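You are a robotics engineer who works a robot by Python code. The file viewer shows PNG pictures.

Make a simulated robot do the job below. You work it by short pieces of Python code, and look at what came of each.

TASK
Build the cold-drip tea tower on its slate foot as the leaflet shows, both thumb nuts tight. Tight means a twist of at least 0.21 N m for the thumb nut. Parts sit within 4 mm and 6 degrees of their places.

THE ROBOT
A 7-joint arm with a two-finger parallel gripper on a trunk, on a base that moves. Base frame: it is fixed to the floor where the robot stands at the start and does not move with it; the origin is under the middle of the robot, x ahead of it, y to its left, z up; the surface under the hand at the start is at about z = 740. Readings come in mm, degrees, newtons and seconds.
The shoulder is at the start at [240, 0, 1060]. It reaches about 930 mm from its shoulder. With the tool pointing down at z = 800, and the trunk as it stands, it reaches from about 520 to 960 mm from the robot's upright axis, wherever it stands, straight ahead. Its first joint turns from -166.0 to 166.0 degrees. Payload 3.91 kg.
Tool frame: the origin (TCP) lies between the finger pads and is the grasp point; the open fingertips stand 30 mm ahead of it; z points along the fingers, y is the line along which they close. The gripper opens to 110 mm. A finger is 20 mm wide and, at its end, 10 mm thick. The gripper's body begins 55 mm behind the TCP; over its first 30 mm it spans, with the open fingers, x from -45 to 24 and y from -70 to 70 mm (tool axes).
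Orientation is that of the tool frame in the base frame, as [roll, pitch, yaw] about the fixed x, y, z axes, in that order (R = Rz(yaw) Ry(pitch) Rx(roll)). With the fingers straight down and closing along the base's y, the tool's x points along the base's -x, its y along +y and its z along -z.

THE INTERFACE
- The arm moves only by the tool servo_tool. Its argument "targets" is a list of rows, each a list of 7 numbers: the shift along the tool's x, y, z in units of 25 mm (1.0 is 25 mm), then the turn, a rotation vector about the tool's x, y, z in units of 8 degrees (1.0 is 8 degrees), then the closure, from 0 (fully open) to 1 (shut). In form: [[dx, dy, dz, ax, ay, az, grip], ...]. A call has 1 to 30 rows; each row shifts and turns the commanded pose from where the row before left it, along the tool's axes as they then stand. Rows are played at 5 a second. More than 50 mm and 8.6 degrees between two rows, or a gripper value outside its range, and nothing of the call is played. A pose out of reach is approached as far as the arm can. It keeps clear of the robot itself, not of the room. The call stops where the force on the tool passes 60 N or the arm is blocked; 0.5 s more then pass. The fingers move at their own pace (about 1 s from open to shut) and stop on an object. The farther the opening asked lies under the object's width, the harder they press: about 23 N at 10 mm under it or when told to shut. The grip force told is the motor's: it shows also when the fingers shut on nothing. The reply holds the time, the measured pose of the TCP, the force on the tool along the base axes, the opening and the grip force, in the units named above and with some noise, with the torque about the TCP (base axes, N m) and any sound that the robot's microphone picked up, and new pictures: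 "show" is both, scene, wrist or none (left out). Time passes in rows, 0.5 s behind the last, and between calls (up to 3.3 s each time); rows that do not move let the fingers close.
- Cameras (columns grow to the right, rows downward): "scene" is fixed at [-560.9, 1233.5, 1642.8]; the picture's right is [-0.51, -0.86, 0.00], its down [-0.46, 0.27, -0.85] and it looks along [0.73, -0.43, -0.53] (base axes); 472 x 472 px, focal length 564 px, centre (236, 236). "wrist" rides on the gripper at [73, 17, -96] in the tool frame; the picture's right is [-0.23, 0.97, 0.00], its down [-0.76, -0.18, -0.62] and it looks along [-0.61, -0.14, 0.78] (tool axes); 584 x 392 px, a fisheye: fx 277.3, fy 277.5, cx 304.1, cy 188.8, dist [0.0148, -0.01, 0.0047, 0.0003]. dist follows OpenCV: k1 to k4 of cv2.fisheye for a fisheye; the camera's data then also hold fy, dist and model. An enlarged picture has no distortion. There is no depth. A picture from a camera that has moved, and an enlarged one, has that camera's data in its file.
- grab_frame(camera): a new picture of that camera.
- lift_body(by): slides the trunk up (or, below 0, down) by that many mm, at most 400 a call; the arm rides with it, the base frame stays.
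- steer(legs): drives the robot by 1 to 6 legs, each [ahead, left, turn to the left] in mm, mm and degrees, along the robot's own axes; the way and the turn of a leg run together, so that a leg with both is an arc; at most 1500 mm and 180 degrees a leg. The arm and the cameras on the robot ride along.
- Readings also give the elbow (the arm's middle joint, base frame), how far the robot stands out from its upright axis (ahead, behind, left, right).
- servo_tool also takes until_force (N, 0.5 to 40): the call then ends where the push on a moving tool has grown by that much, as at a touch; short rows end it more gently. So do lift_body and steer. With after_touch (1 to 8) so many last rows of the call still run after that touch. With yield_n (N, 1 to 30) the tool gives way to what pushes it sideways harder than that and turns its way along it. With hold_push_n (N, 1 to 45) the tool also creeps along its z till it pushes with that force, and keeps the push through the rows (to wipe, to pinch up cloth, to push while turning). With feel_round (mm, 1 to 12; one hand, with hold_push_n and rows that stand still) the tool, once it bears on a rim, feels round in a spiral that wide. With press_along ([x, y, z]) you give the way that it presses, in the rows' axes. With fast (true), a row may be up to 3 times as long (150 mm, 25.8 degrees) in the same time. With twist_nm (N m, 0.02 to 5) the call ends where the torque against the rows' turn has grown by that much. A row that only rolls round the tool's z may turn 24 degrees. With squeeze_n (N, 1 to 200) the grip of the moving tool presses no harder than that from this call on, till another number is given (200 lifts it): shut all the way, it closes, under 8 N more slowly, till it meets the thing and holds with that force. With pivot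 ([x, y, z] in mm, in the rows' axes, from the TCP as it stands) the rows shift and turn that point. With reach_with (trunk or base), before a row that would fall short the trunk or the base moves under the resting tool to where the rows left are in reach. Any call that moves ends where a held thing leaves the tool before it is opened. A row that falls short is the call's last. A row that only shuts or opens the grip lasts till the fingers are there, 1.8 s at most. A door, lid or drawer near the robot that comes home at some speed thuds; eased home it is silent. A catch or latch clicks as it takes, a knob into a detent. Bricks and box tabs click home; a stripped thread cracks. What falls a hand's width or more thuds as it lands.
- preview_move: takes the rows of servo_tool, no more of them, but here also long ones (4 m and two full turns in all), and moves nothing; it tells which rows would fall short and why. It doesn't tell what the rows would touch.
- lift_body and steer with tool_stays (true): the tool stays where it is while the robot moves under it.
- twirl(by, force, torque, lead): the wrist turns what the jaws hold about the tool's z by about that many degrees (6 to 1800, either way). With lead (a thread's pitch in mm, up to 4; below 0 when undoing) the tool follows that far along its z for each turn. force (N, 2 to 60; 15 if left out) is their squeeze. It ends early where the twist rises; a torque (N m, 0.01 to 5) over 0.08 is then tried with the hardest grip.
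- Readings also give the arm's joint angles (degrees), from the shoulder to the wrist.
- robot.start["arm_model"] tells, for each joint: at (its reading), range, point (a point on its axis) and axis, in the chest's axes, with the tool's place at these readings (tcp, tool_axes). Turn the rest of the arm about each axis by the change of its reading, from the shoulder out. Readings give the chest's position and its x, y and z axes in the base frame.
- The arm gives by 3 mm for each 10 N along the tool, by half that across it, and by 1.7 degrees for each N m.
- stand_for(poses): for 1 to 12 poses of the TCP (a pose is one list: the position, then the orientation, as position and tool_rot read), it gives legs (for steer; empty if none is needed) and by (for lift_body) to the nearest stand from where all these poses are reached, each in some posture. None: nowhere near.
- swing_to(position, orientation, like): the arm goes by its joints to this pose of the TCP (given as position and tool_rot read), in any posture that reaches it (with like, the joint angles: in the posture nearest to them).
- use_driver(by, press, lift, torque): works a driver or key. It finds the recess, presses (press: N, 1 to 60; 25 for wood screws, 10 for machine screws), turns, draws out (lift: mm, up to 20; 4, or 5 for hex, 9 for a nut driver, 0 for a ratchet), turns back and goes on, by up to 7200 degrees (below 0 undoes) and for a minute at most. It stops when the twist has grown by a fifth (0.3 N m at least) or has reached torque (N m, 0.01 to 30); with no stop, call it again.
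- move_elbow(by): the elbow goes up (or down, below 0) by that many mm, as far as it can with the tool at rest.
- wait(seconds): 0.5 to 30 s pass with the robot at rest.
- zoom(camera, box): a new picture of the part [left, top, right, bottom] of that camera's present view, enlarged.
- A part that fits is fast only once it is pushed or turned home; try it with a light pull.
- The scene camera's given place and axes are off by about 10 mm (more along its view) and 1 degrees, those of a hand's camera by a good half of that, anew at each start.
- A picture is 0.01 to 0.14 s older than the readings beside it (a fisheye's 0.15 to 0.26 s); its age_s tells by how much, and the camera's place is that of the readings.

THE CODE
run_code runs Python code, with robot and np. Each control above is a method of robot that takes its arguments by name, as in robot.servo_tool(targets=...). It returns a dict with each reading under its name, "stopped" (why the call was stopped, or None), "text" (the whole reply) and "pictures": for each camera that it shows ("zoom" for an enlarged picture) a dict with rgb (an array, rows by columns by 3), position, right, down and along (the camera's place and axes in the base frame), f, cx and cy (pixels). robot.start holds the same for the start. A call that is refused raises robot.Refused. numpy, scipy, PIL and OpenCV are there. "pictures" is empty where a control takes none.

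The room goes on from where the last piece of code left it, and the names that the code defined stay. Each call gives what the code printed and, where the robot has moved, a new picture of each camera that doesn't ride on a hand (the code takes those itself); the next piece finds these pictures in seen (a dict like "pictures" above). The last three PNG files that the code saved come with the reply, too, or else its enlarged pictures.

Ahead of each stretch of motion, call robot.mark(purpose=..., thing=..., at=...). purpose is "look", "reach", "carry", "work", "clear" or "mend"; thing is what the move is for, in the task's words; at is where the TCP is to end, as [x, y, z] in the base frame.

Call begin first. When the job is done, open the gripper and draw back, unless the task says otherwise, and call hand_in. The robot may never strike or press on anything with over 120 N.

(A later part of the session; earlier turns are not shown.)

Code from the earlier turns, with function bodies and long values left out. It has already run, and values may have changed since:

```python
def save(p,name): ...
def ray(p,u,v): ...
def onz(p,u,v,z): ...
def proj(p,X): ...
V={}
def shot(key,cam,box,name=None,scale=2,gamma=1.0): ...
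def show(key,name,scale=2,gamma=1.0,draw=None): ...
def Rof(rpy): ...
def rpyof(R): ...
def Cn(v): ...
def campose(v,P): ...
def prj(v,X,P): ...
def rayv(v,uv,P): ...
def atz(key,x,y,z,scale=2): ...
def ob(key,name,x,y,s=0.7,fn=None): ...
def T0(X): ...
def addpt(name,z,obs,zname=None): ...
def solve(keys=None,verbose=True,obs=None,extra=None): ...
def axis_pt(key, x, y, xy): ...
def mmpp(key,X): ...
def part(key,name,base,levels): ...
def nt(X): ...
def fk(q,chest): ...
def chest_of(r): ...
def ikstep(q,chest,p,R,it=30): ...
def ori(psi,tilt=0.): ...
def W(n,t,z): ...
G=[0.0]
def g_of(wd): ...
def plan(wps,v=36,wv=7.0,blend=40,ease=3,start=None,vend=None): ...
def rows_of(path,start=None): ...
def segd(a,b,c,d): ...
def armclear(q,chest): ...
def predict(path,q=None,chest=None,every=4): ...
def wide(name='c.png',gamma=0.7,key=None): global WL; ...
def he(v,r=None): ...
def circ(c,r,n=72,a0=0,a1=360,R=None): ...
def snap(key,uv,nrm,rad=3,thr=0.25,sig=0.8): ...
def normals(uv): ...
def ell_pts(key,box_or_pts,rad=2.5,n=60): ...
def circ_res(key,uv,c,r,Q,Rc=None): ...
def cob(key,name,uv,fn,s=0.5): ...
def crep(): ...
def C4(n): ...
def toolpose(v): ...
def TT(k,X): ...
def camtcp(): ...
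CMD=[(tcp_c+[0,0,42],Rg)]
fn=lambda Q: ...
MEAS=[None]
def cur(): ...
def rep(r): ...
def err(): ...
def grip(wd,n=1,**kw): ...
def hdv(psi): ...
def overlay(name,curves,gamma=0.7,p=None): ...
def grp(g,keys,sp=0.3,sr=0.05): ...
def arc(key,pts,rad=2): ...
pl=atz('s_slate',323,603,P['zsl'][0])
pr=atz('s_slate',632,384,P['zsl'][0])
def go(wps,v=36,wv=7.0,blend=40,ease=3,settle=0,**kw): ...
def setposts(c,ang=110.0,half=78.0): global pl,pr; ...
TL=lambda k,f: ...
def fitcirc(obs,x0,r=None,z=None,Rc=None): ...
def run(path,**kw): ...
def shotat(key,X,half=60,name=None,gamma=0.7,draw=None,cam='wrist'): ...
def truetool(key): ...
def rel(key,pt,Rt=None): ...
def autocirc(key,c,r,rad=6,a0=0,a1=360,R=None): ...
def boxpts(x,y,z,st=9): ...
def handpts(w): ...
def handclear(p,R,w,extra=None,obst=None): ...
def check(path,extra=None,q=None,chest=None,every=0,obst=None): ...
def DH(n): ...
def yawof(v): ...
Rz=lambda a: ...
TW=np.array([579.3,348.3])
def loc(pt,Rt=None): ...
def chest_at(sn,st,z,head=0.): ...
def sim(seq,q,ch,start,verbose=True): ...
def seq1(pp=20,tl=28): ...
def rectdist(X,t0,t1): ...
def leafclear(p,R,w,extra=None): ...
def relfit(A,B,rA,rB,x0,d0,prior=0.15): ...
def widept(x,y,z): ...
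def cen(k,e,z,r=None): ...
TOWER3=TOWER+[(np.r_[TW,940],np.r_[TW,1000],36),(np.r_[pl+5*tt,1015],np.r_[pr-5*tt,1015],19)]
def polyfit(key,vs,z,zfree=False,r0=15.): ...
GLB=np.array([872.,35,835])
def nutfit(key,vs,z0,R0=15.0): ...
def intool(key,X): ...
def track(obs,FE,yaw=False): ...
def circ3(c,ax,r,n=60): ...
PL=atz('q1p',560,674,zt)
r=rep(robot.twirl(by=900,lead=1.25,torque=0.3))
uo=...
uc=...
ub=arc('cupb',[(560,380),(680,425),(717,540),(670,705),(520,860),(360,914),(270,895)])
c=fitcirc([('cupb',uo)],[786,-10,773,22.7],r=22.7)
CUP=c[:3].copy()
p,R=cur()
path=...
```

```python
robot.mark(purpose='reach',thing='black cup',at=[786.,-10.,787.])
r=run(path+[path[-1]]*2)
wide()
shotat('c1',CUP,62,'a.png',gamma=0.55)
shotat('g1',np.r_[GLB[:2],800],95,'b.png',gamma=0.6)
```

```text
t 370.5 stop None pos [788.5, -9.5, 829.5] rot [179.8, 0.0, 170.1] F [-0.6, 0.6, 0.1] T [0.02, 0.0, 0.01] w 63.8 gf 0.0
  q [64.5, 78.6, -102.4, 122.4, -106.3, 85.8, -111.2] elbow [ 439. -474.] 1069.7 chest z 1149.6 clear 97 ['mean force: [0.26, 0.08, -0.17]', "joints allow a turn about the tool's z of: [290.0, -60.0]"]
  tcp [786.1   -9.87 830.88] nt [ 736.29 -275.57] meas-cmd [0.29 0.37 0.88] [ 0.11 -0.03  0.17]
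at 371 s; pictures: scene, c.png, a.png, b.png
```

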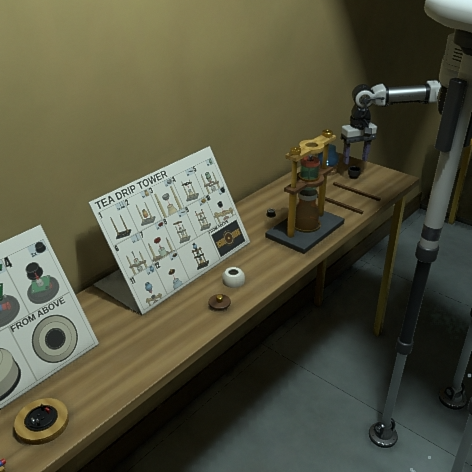

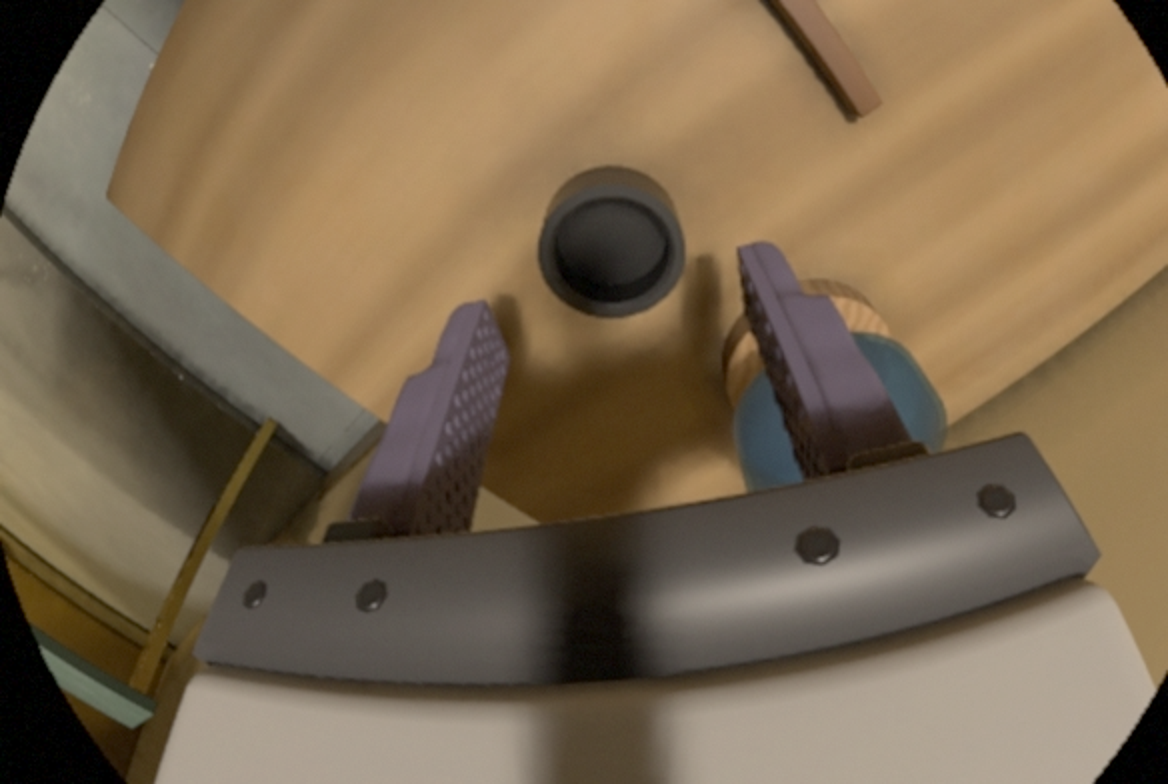

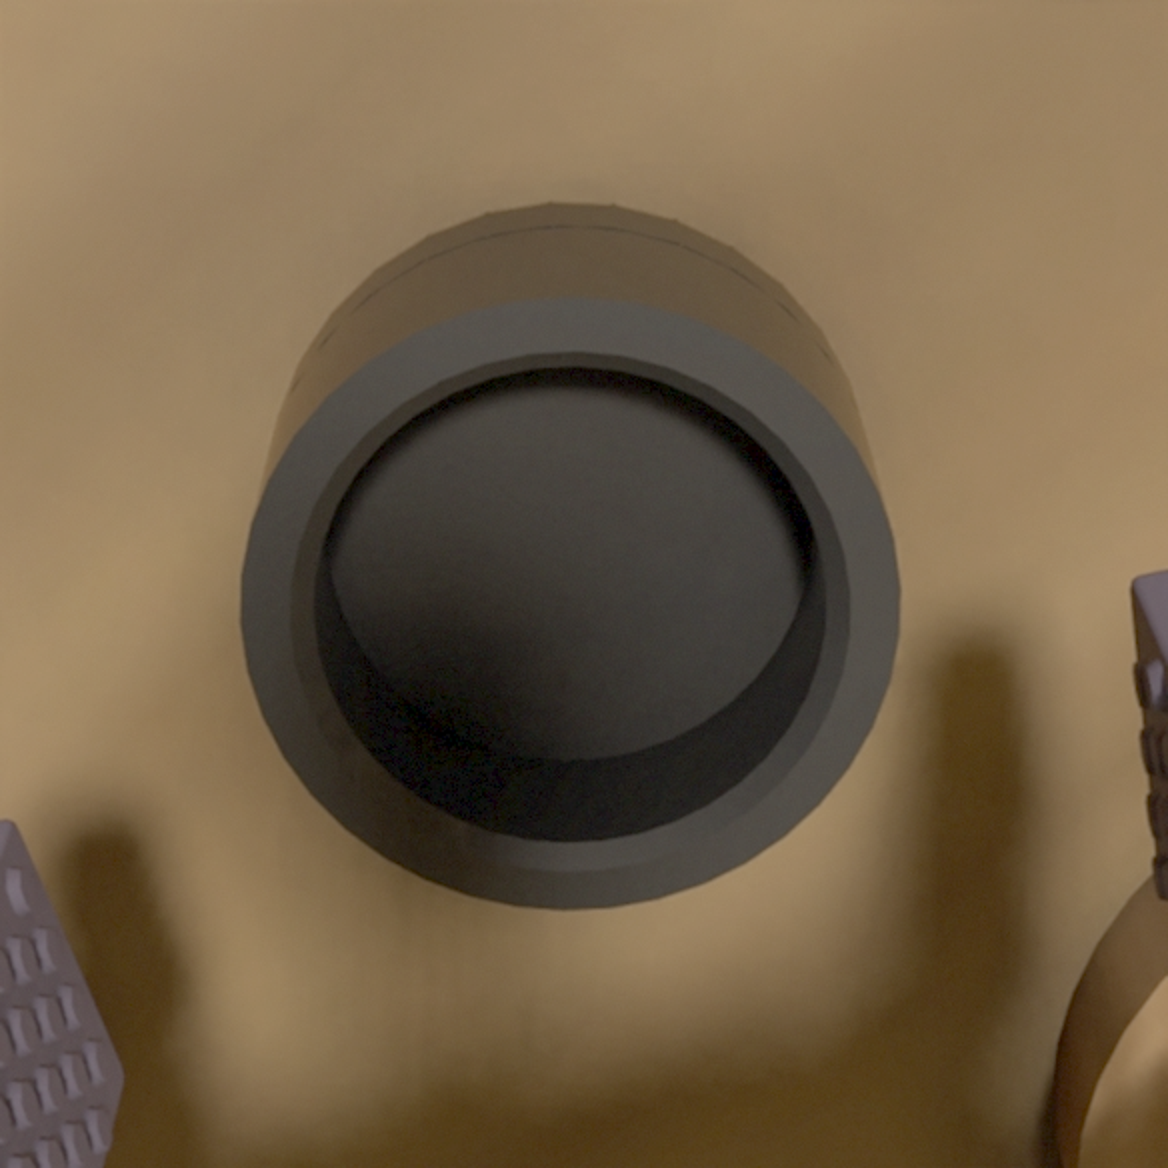

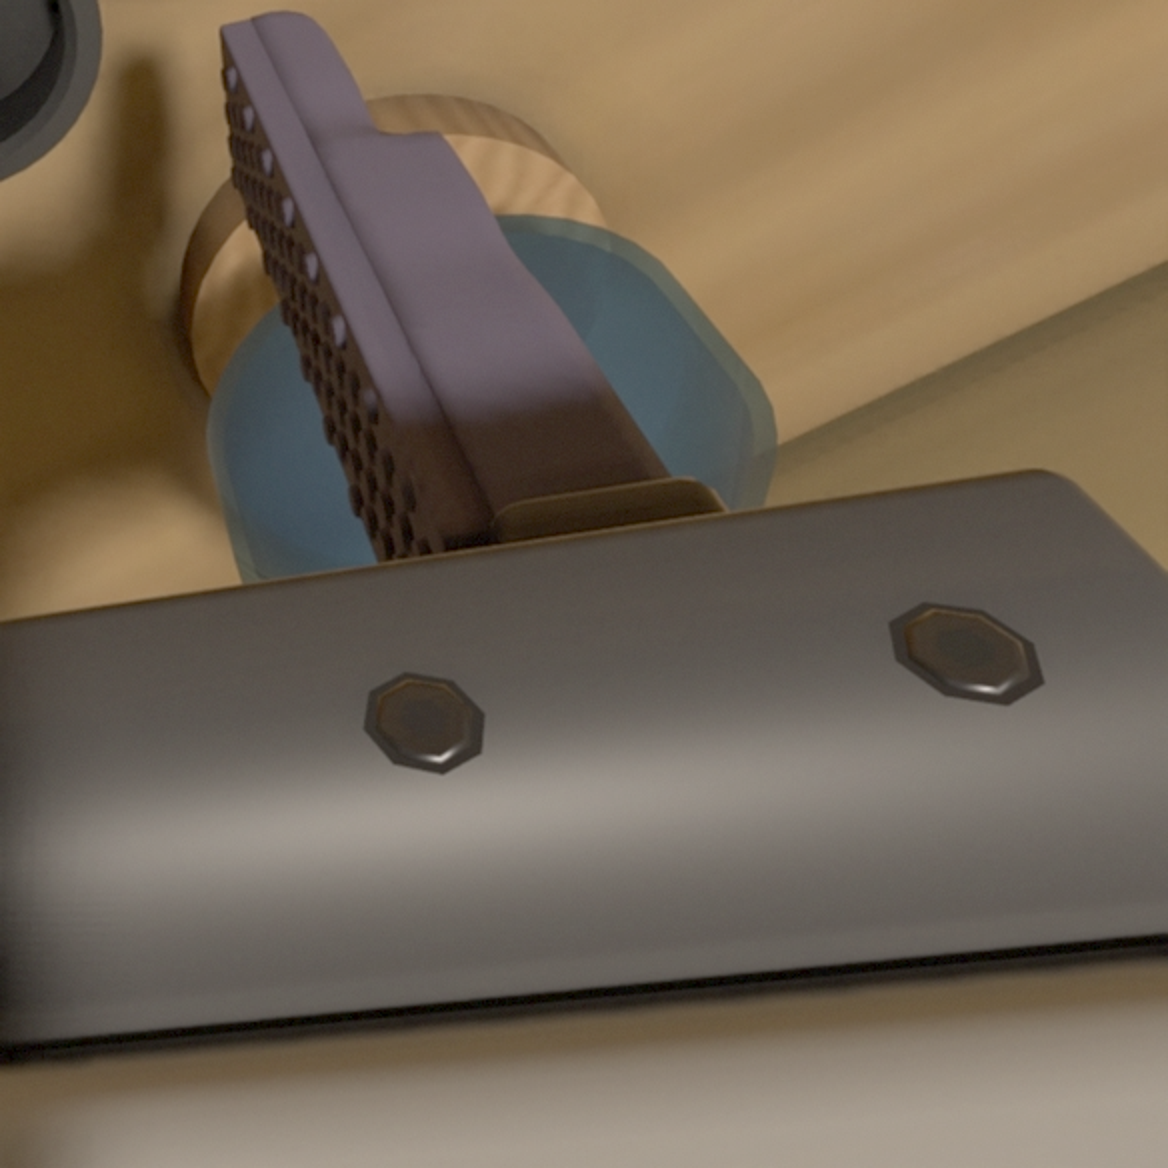

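```python
uo=ell_pts('c1',[(570,298),(770,365),(880,500),(900,610),(820,805),(570,909),(350,830),(241,610),(275,470),(400,345)])
c=fitcirc([('c1',uo)],[786,-10,772,22.7],r=22.7);print(intool('c1',c[:3]))
fl=arc('c1',[(470,738),(570,760),(680,737),(760,672),(800,600)])
for z in (756,757,758,759): fitcirc([('c1',fl)],[786,-10,z,17.7],z=z)
CUP=c[:3].copy()
pt,Rt=loc(CUP+[0,0,15.5],ori(-10));print(pt,cur()[0])
assert np.linalg.norm((pt-cur()[0])[:2])<5
r=go([(pt+[0,0,20],Rt,62)],v=14,ease=1.5)
r=go([(pt,Rt,60)],v=6,ease=1,settle=2,until_force=4)
wide()
shotat('c2',CUP,70,'a.png',gamma=0.55)
```

```text
fit [785.91 -11.05 772.1   22.7 ] rms 0.22 n 60
[ 0.   -1.32 58.77]
   fit [786.94 -11.4  756.    17.88] rms 0.30 n 30
   fit [786.53 -11.23 757.    17.78] rms 0.30 n 30
   fit [786.12 -11.06 758.    17.67] rms 0.30 n 30
   fit [785.71 -10.89 759.    17.56] rms 0.30 n 30
[785.62 -11.42 786.72] [785.82 -10.23 830.  ]
t 372.1 stop None pos [786.2, -11.1, 806.5] rot [-179.9, 0.0, 169.6] F [-0.8, -0.5, -0.3] T [0.01, 0.02, 0.05] w 62.3 gf 0.0
  q [64.7, 77.3, -105.4, 121.1, -108.9, 83.7, -111.3] elbow [ 434. -473.] 1062.8 chest z 1149.6 clear 77 ["joints allow a turn about the tool's z of: [300.0, -60.0]"]
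  tcp [785.27 -11.3  807.19] nt [ 735.02 -276.64] meas-cmd [-0.35  0.12  0.47] [ 0.14  0.05 -0.14]
t 373.9 stop None pos [786.0, -12.0, 787.9] rot [180.0, 0.0, 169.7] F [-0.1, -0.1, 0.1] T [-0.01, -0.02, -0.03] w 60.4 gf 0.1
  q [64.5, 76.3, -107.6, 119.6, -110.7, 82.1, -111.8] elbow [ 438. -469.] 1055.5 chest z 1149.6 clear 62 ['mean force: [-0.06, 0.15, -0.03]', "joints allow a turn about the tool's z of: [300.0, -60.0]"]
  tcp [785.85 -11.69 788.19] nt [ 735.43 -277.2 ] meas-cmd [ 0.23 -0.27  1.46] [ 0.27 -0.09 -0.23]
at 374 s; pictures: scene, c.png, a.png
```

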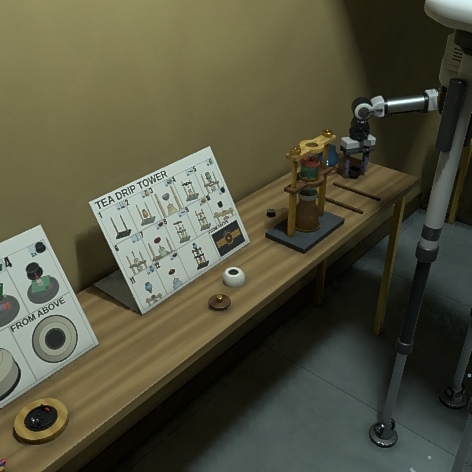

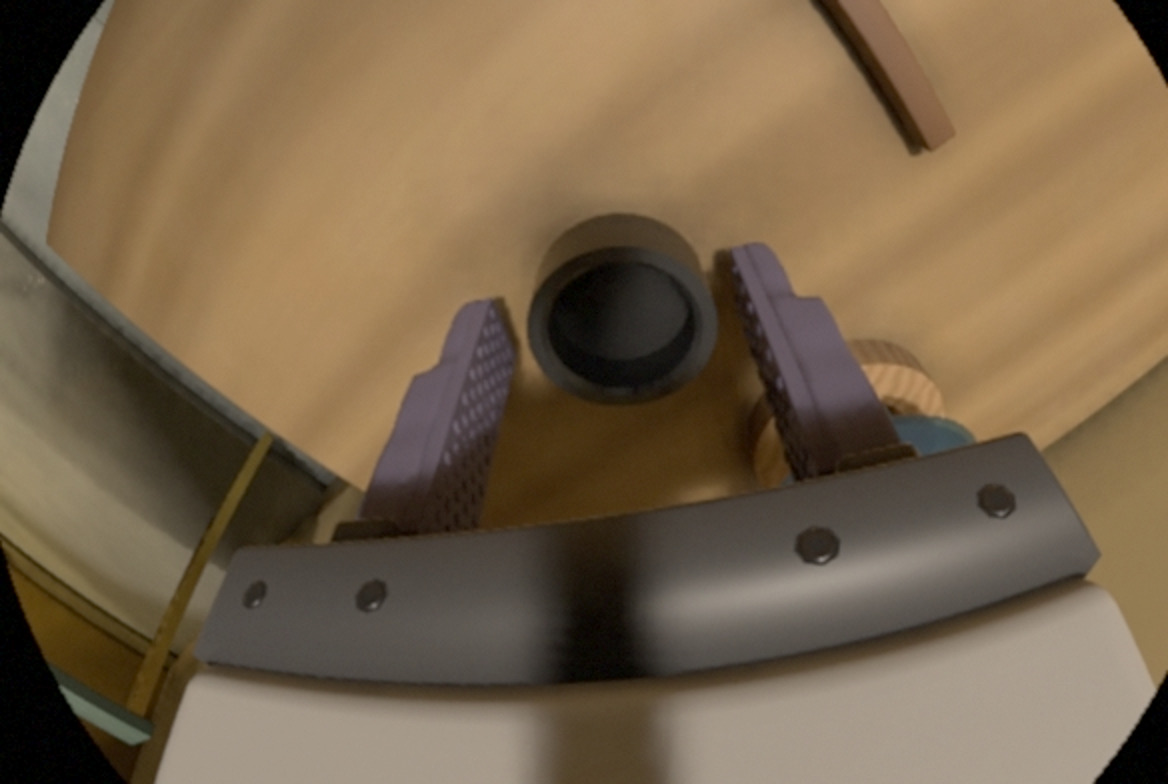

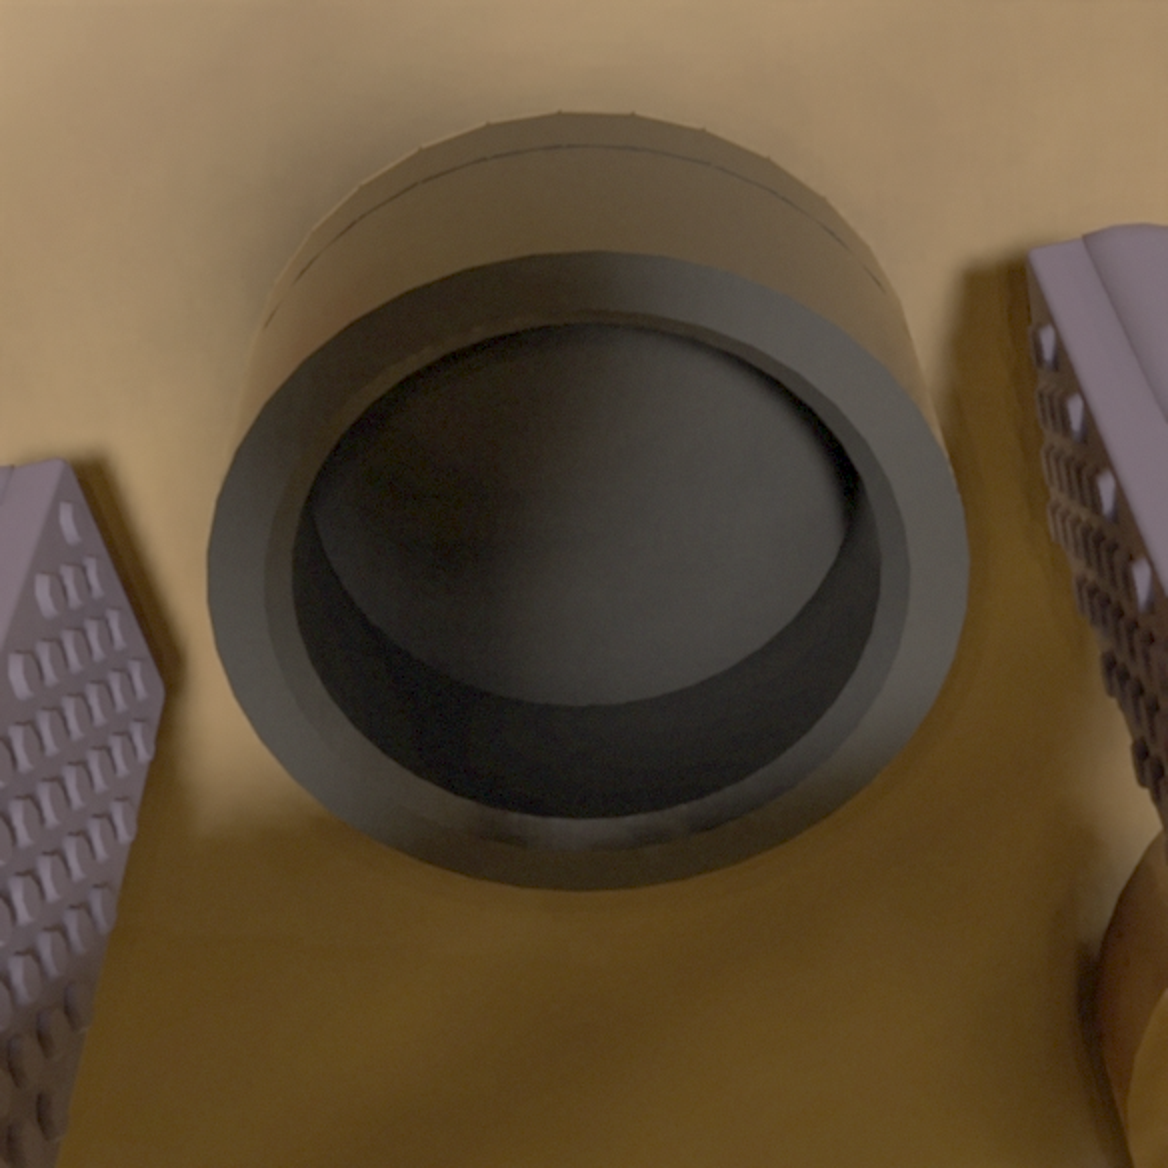

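```python
c=fitcirc([('c2',autocirc('c2',CUP,22.7,rad=7))],np.r_[CUP,22.7],r=22.7);o=intool('c2',c[:3]);print(o)
assert abs(o[0])<1.5 and abs(o[1])<2
p1,R=cur()
r=run([(p1,R,g_of(50)),(p1,R,g_of(41)),(p1,R,g_of(32)),(p1,R,g_of(32)),(p1,R,g_of(32))])
wide()
shotat('c3',CUP,70,'a.png',gamma=0.55)
cupx=np.r_[circ(np.array([0,0,48.]),17.2,16),circ(np.array([0,0,34.]),22.7,16)]
wps=[(p1+[0,0,100],R),(W(690,-60,1108),ori(15)),(W(664,105,1116),ori(20)),(np.r_[TW-[0.5,1.5],1100],ori(20)),(np.r_[TW-[0.5,1.5],1086],ori(20))]
path=plan(wps,v=36,blend=25)
check(path,every=3,extra=cupx)
```

```text
fit [785.88 -10.52 773.08  22.7 ] rms 0.41 n 72
[ 0.19  1.11 15.11]
t 376.3 stop None pos [786.0, -12.0, 787.9] rot [180.0, 0.0, 169.7] F [0.4, -0.1, 0.3] T [-0.01, -0.01, -0.01] w 43.7 gf 22.6
  q [64.5, 76.3, -107.6, 119.7, -110.7, 82.1, -111.8] elbow [ 438. -469.] 1055.5 chest z 1149.6 clear 62 ['mean force: [-0.24, -0.15, -0.11]', "joints allow a turn about the tool's z of: [300.0, -60.0]"]
  tcp [785.74 -11.79 788.18] nt [ 735.29 -277.25] meas-cmd [ 0.11 -0.37  1.45] [ 0.27 -0.08 -0.23]
rows 21 hand clear [ 26  30  33  41  54  75 100 129 146 130 120 103  88  68  43  25  25  32  20  10   4]
0 nt [ 735. -277.] 793 q [  65.   77. -107.  120. -110.   83. -112.] elbow [ 437. -472.] 1057 clear 67 err 0.000
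3 nt [ 735. -276.] 873 q [  65.   82.  -98.  125. -101.   88. -110.] elbow [ 437. -480.] 1095 clear 135 err 0.000
6 nt [ 722. -214.] 951 q [  59.   87.  -87.  132.  -91.   94. -105.] elbow [ 474. -475.] 1131 clear 211 err 0.000
9 nt [ 707. -142.] 1024 q [  49.   92.  -76.  135.  -79.   98. -100.] elbow [ 532. -453.] 1171 clear 176 err 0.000
12 nt [692. -69.] 1097 q [ 37.  99. -66. 132. -67. 101. -95.] elbow [ 592. -407.] 1221 clear 179 err 0.000
15 nt [676.  29.] 1112 q [ 20. 105. -68. 128. -64.  97. -86.] elbow [ 656. -328.] 1258 clear 160 err 0.000
18 nt [663. 120.] 1103 q [  4. 109. -74. 122. -66.  93. -80.] elbow [ 695. -238.] 1275 clear 155 err 0.000
20 nt [662. 130.] 1086 q [  2. 108. -77. 122. -68.  91. -79.] elbow [ 700. -229.] 1269 clear 137 err 0.000
min clear 67
at 376 s; pictures: scene, c.png, a.png
```

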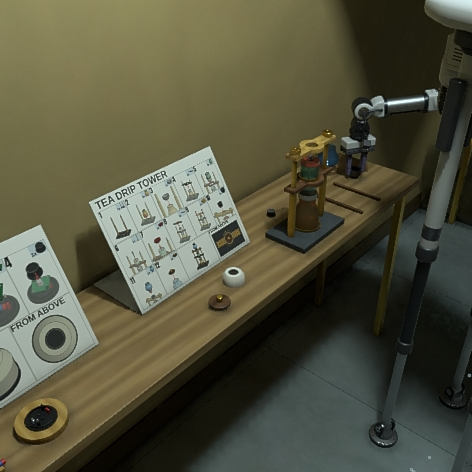

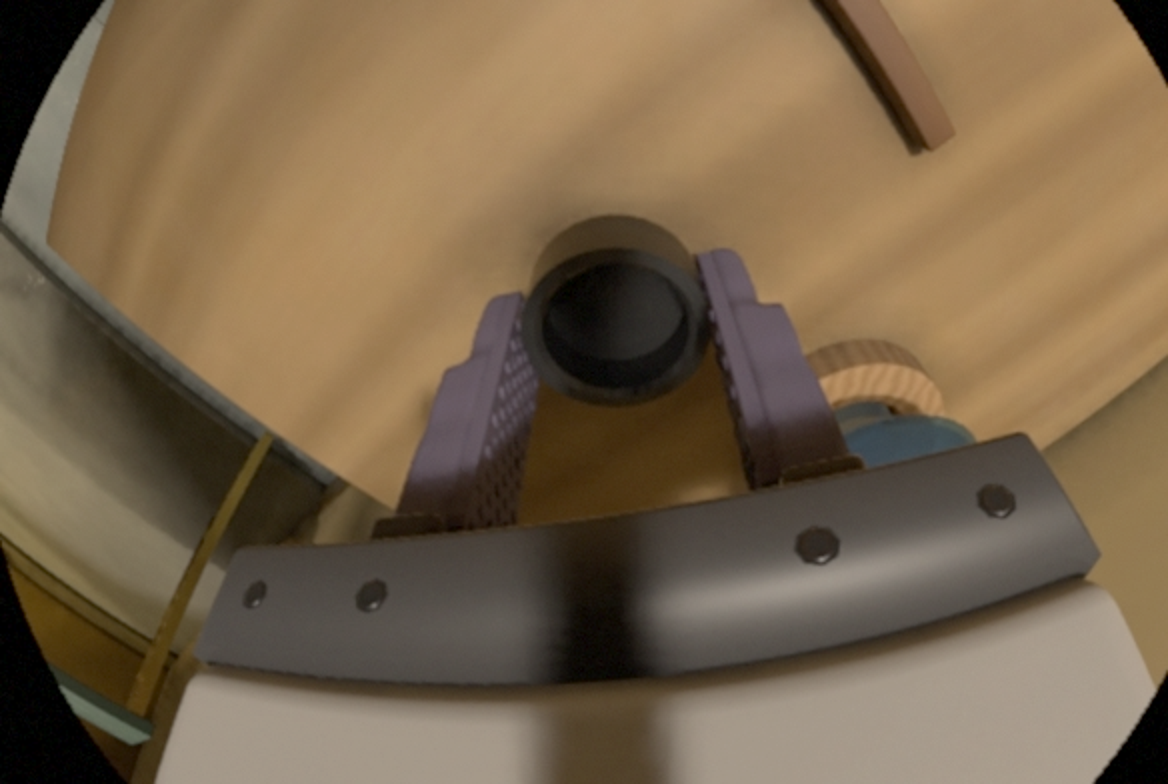

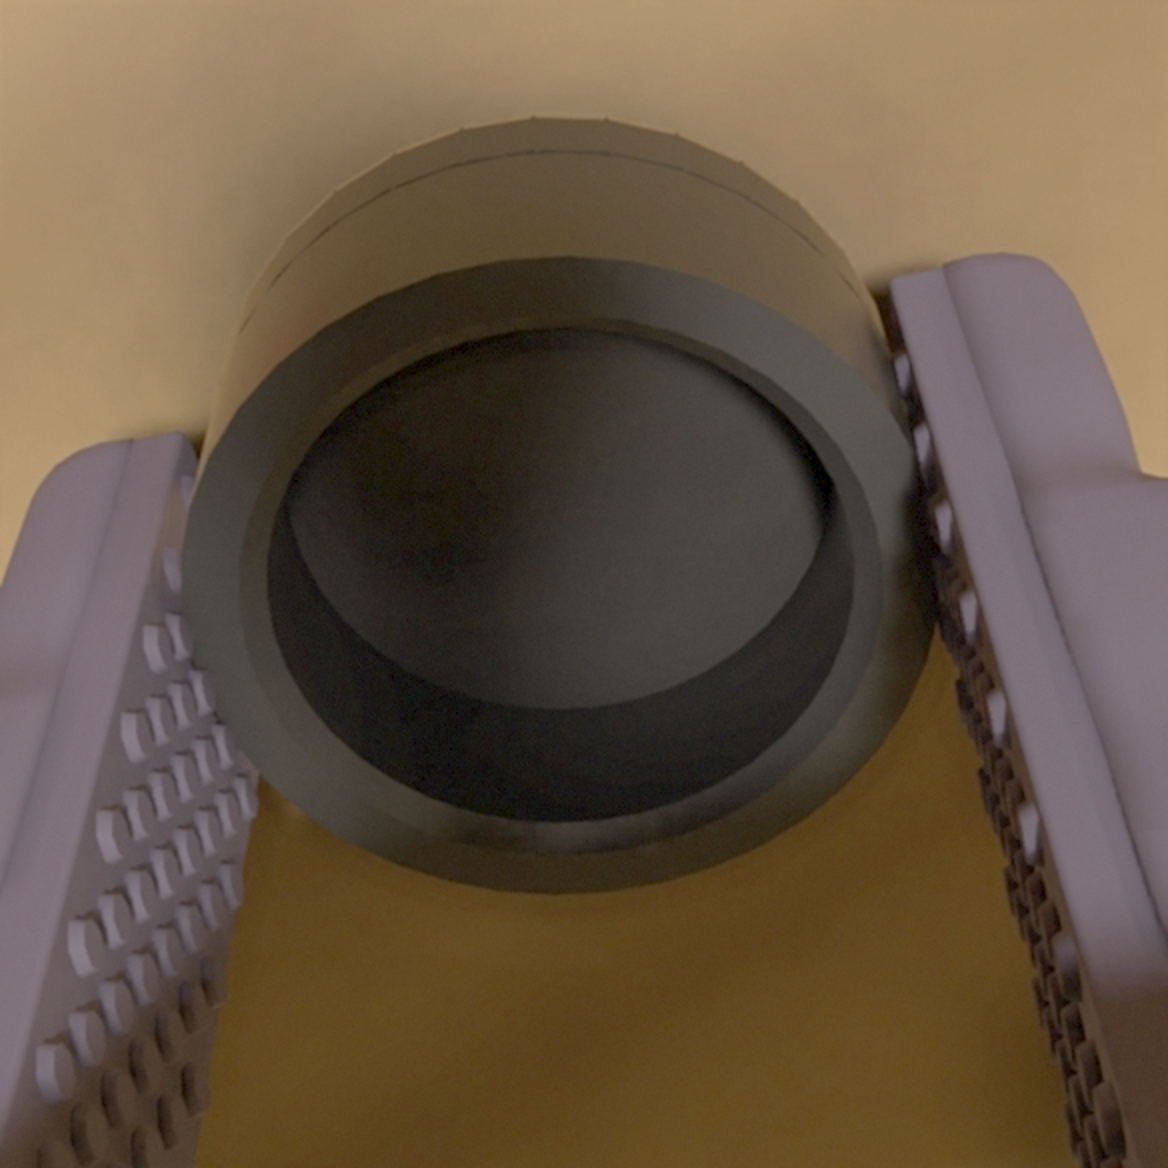

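```python
robot.mark(purpose='carry',thing='black cup',at=[579.,348.,1055.])
r=run(path+[path[-1]]*2)
wide()
shotat('c4',np.r_[TW,1040],90,'a.png',gamma=0.6)
shotat('c4s',np.r_[TW,1042],22,'b.png',cam='scene',gamma=0.6)
```

```text
t 381.0 stop None pos [580.4, 347.8, 1084.6] rot [-180.0, 0.1, -160.0] F [0.4, -0.1, -0.5] T [0.0, -0.01, -0.03] w 43.7 gf 22.3
  q [2.5, 109.2, -77.5, 121.7, -67.3, 90.1, -79.7] elbow [ 699. -229.] 1276.9 chest z 1149.6 clear 135 ['mean force: [0.06, -0.31, -0.54]', "joints allow a turn about the tool's z of: [250.0, -100.0]"]
  tcp [ 579.23  346.96 1084.78] nt [662.51 130.24] meas-cmd [ 0.43  0.16 -1.22] [-0.01 -0.06  0.04]
at 381 s; pictures: scene, c.png, a.png, b.png
```

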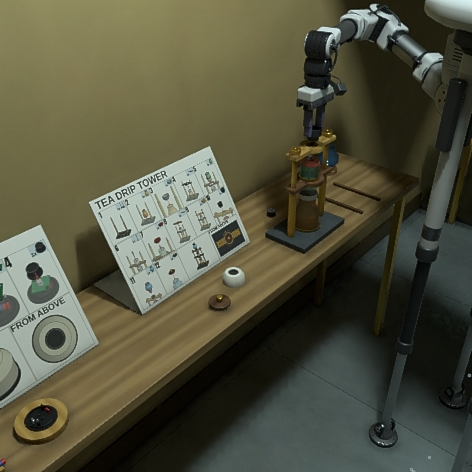

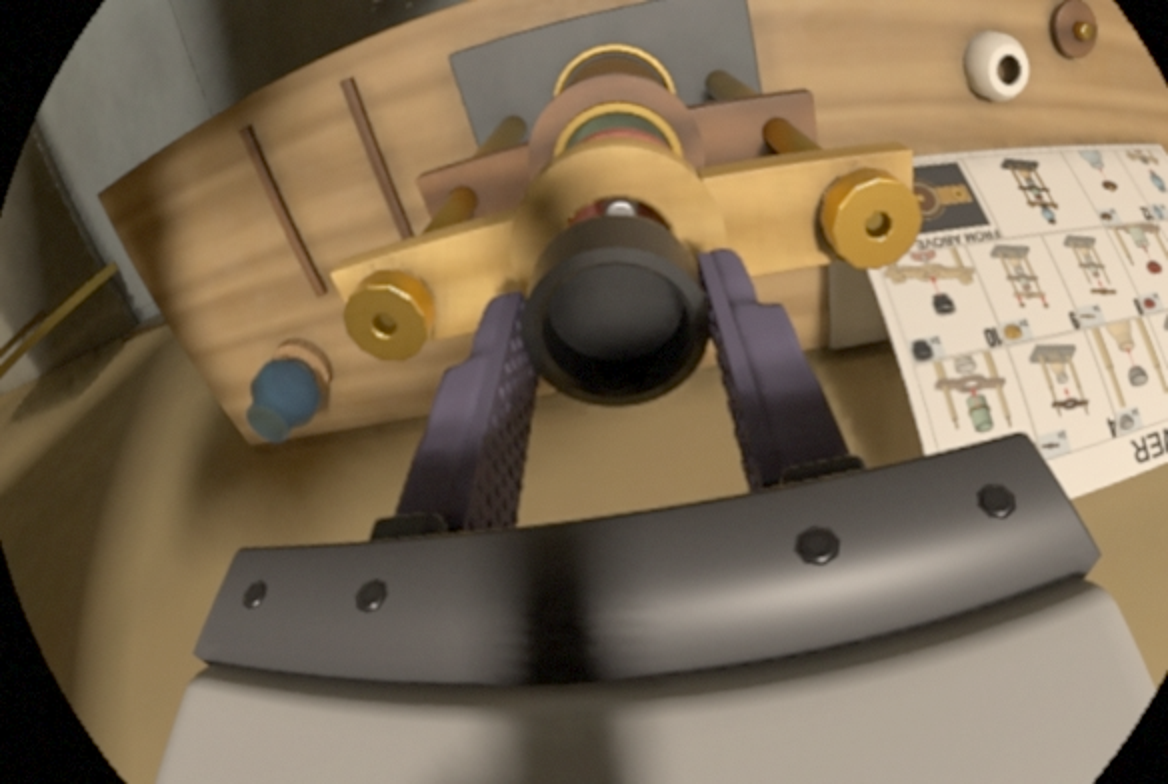

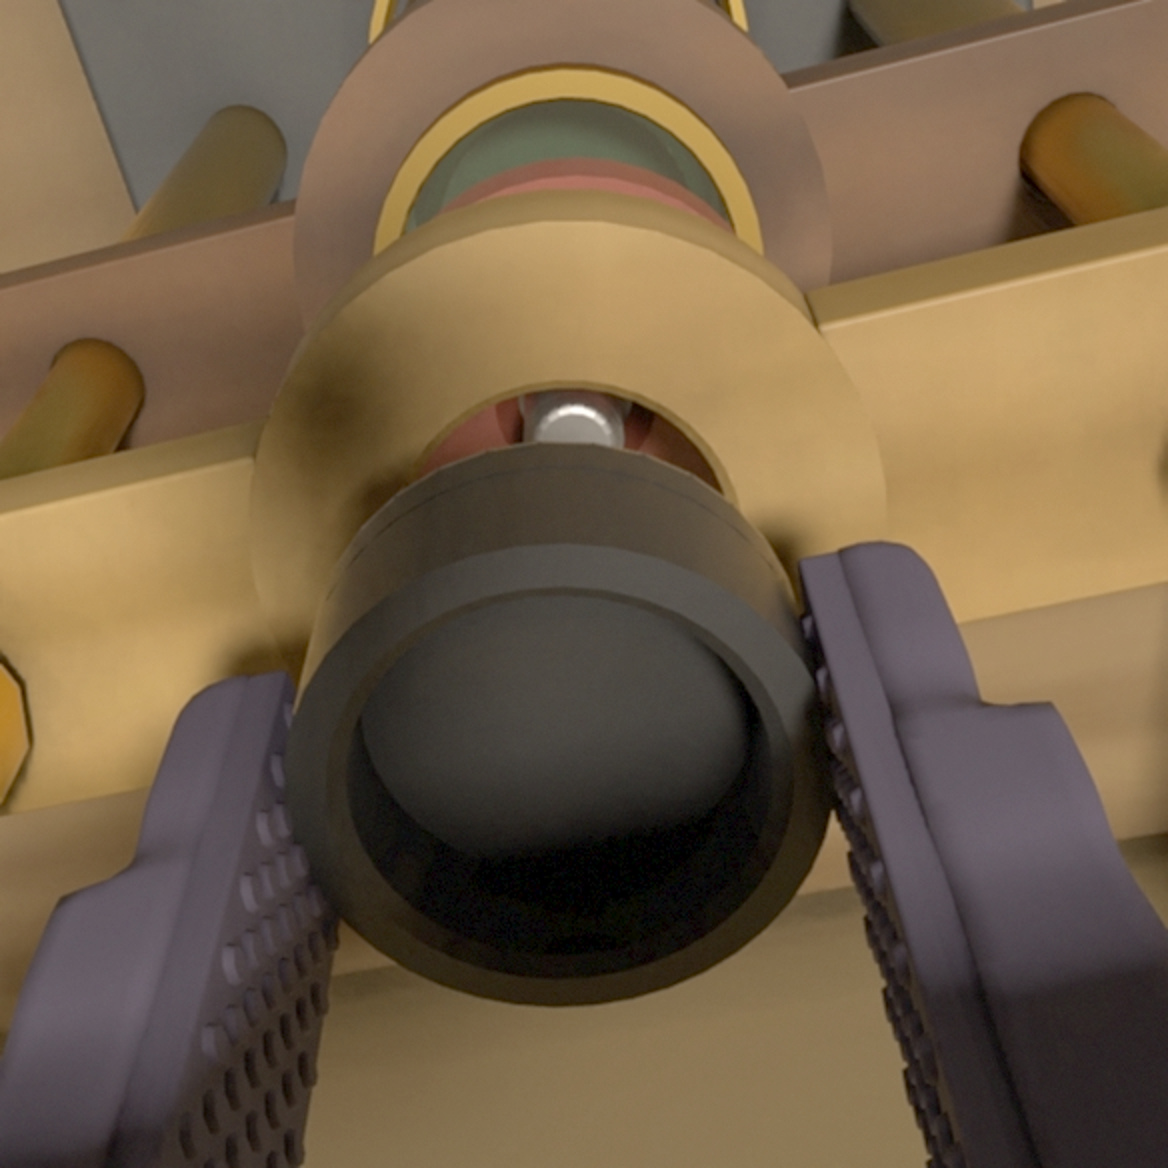

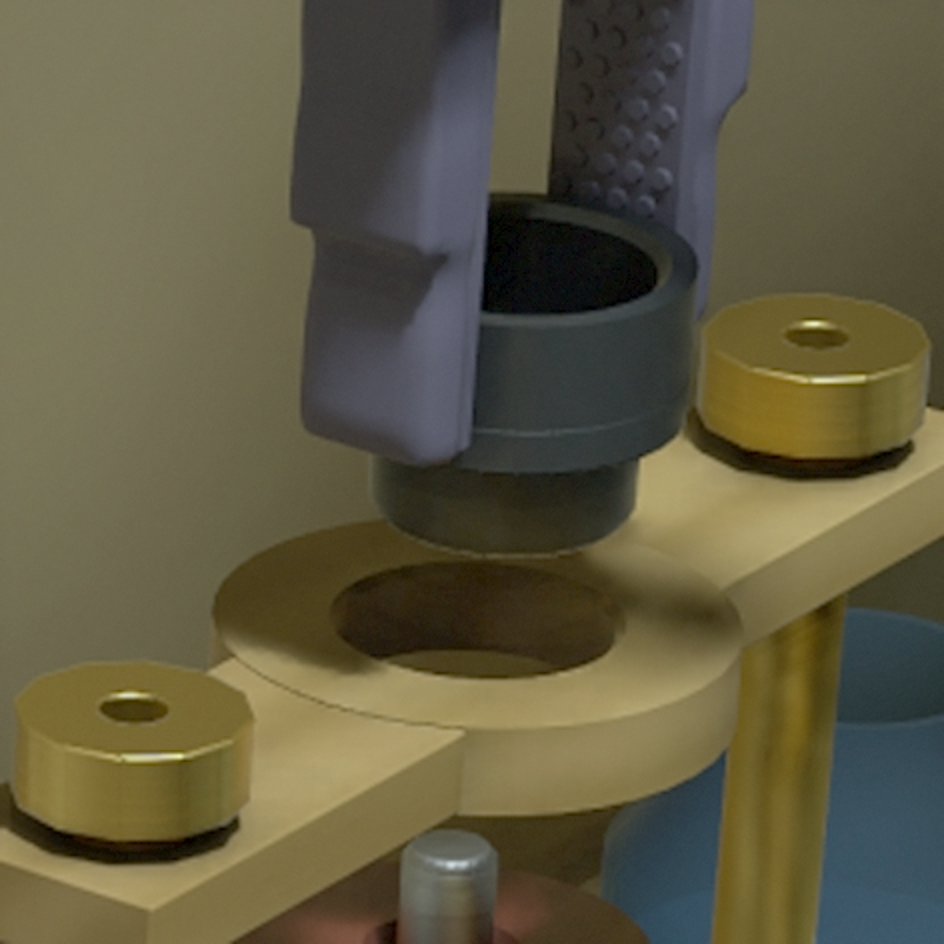

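```python
uo=ell_pts('c4',[(565,544),(720,590),(810,680),(833,790),(760,935),(560,1006),(380,950),(287,790),(320,665),(420,575)])
cc=fitcirc([('c4',uo)],[579,347,1069,22.7],r=22.7);print(intool('c4',cc[:3]))
ur=arc('c4',[(258,470),(285,385),(340,305),(440,243),(570,221),(700,247),(815,328),(870,420),(886,500)])
uh=arc('c4',[(428,452),(480,405),(570,381),(660,403),(715,452),(736,500)])
print('scene spigot',axis_pt('c4s',371,480,TW),axis_pt('c4s',638,480,TW),'ring',axis_pt('c4s',213,615,TW),axis_pt('c4s',743,632,TW),'hole',axis_pt('c4s',337,617,TW),axis_pt('c4s',616,628,TW))
print('cup top edge',axis_pt('c4s',698,268,TW))
for z in (1019,1020,1021,1022):
    a=fitcirc([('c4',ur)],[579,348,z,34],z=z);b=fitcirc([('c4',uh)],[579,348,z,19],z=z)
print('cup',cc)
```

```text
fit [ 579.28  346.55 1069.57   22.7 ] rms 0.35 n 53
[ 0.11 -0.4  15.21]
scene spigot (np.float64(1040.5001495549643), array(12.79)) (np.float64(1042.1654015092158), array(-20.81)) ring (np.float64(1021.3490858617931), array(31.85)) (np.float64(1022.3900817753174), array(-35.46)) hole (np.float64(1021.625841274289), array(16.05)) (np.float64(1021.889678576123), array(-19.41))
cup top edge (np.float64(1070.9139098723972), array(-26.31))
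   fit [ 581.41  347.99 1019.     34.32] rms 0.56 n 24
   fit [ 581.45  348.   1019.     19.14] rms 0.09 n 28
   fit [ 580.94  347.91 1020.     34.1 ] rms 0.56 n 24
   fit [ 580.98  347.92 1020.     19.02] rms 0.09 n 28
   fit [ 580.47  347.84 1021.     33.88] rms 0.56 n 24
   fit [ 580.51  347.85 1021.     18.9 ] rms 0.09 n 28
   fit [ 580.    347.77 1022.     33.67] rms 0.56 n 24
   fit [ 580.04  347.78 1022.     18.78] rms 0.09 n 28
cup [ 579.28  346.55 1069.57   22.7 ]
at 381 s; pictures: none, as the robot has not moved
```

```python
p,R=cur()
pt=p+[1.3,1.2,-13.5]
r=go([(pt+[0,0,6],R),(pt,R)],v=5,blend=2,ease=1,settle=2,until_force=3)
wide()
shotat('c5',np.r_[TW,1035],90,'a.png',gamma=0.6)
shotat('c5s',np.r_[TW,1035],18,'b.png',cam='scene',gamma=0.6)
pt_,Rt_=toolpose(V['c5']);CT=intool('c4',cc[:3]);cupc=pt_+Rt_@CT;print(cupc)
```

```text
t 382.4 stop None pos [581.9, 348.4, 1072.5] rot [-180.0, 0.1, -160.0] F [-0.8, -0.3, -1.2] T [-0.01, 0.01, -0.01] w 43.7 gf 22.2
  q [2.3, 108.4, -79.2, 122.3, -68.8, 89.1, -79.4] elbow [ 701. -229.] 1271.4 chest z 1149.6 clear 122 ['mean force: [0.11, 0.19, -0.23]', "joints allow a turn about the tool's z of: [250.0, -100.0]"]
  tcp [ 580.5   348.46 1070.55] nt [664.22 131.22] meas-cmd [ 0.4   0.46 -1.95] [ 0.01 -0.11  0.09]
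[ 580.57  348.05 1055.33]
at 382 s; pictures: scene, c.png, a.png, b.png
```

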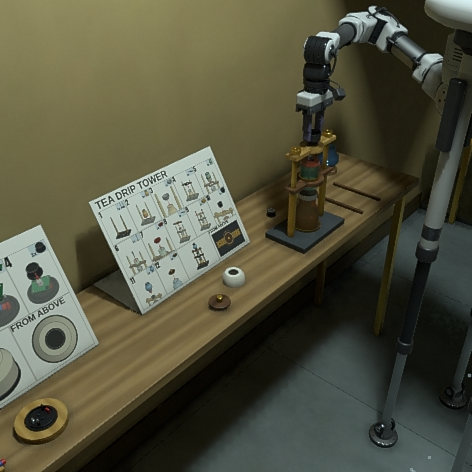

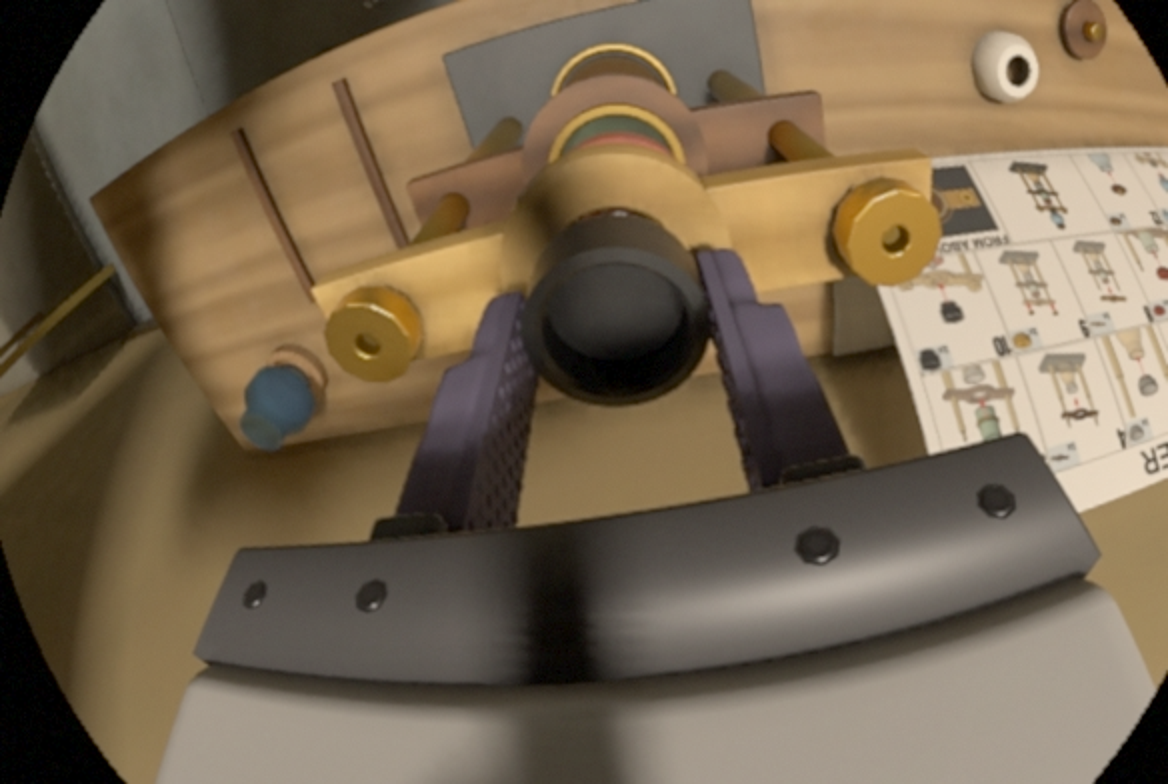

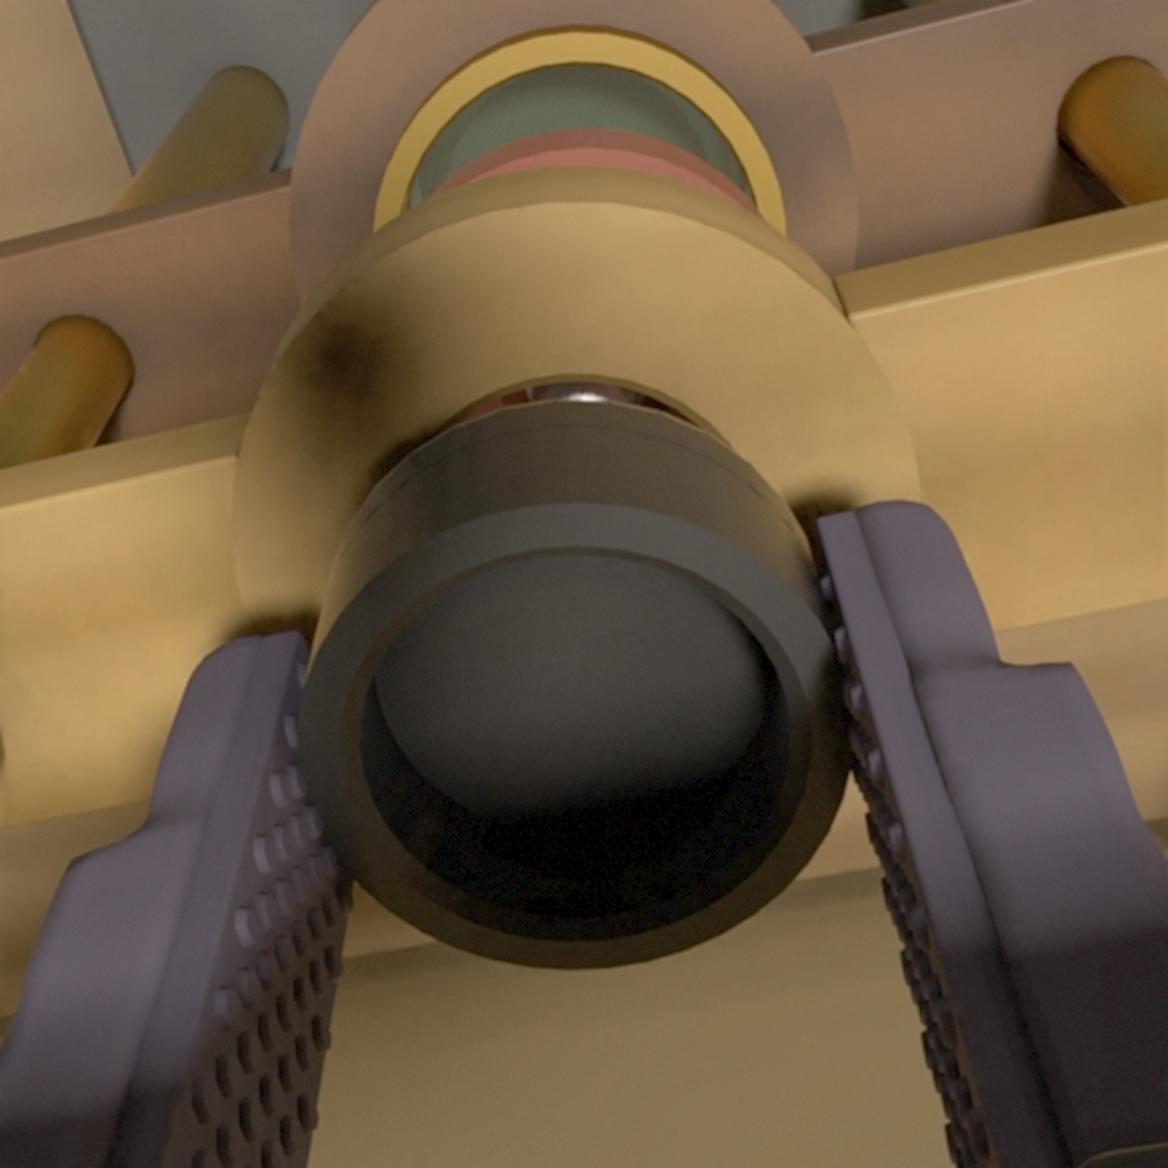

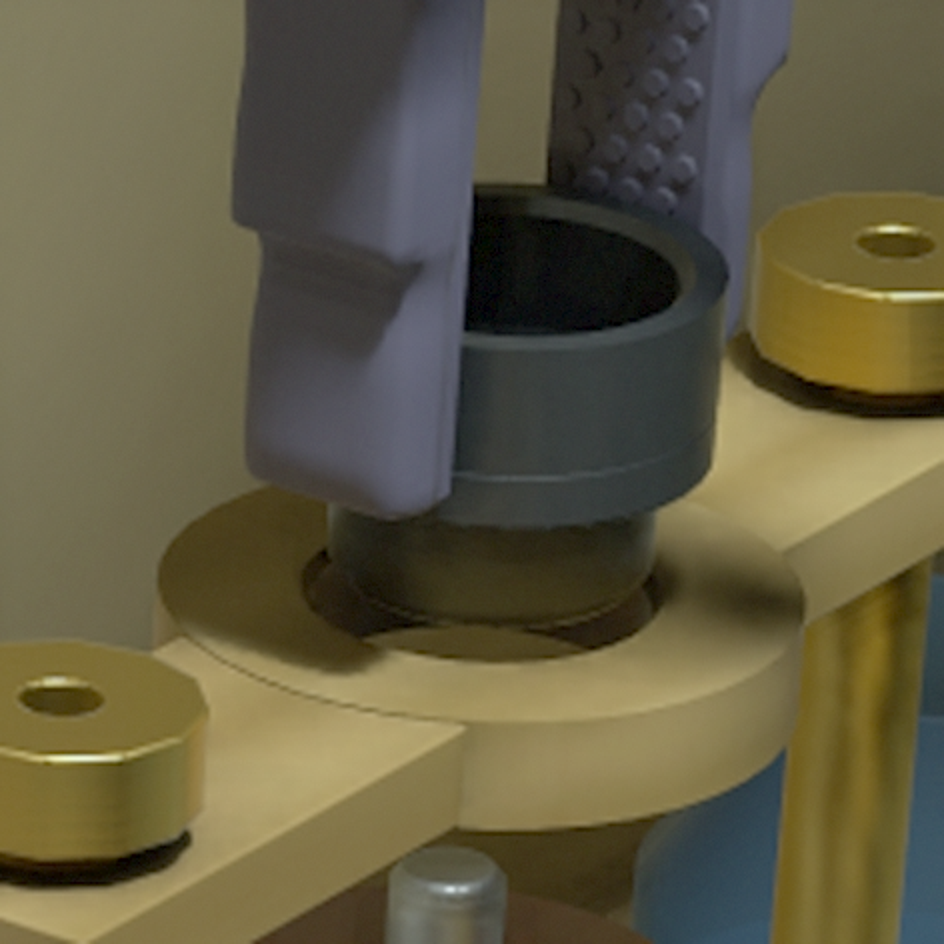

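```python
ur=arc('c5',[(237,460),(270,370),(330,290),(440,225),(580,202),(720,230),(848,320),(900,410),(918,490)])
a=fitcirc([('c5',ur)],[580,348,1020,34],r=33.9);d=a[:2]-cupc[:2];print('hole-cup',d,a[2]-cupc[2])
print(axis_pt('c5s',328,520,TW),axis_pt('c5s',655,520,TW))
assert np.linalg.norm(d)<1.6
p,R=cur();dd=np.r_[np.clip(d,-0.6,0.6)*0.7+[0.1,0.15],0]
zs=[1,2,3,4.2,5.6,7.2,9,11,13,14.5,15.6,16.6,17.6,18.6,19.6,20.6]
r=run([(p+dd+[0,0,-z],R,G[0]) for z in zs],until_force=4)
print('went',p[2]-cur()[0][2])
wide()
shotat('c6s',np.r_[TW,1030],18,'b.png',cam='scene',gamma=0.6)
```

```text
fit [ 580.39  348.31 1020.36   33.9 ] rms 0.31 n 22
hole-cup [-0.18  0.26] -34.97838278439292
(np.float64(1029.143481977939), array(14.55)) (np.float64(1030.824594490461), array(-19.26))
t 386.0 stop stopped in row 15: the force on the tool changed by as much as was asked; the commanded pose now lies on the row's line, as far along as the tool got pos [580.8, 348.4, 1056.5] rot [-180.0, 0.1, -160.0] F [0.0, 0.9, 0.2] T [0.03, 0.01, 0.02] w 43.7 gf 22.6
  q [2.2, 107.4, -81.1, 123.2, -70.7, 87.8, -79.0] elbow [ 702. -228.] 1263.1 chest z 1149.6 clear 106 ["joints allow a turn about the tool's z of: [250.0, -90.0]", "stopped in row 15: the force on the tool changed by as much as was asked; the commanded pose now lies on the row's line, as far along as the tool got"]
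  tcp [ 580.87  347.99 1055.52] nt [664.41 130.66] meas-cmd [ 0.79 -0.33  0.  ] [-0.05 -0.09  0.13]
went 16.98491700849445
at 386 s; pictures: scene, c.png, b.png
```

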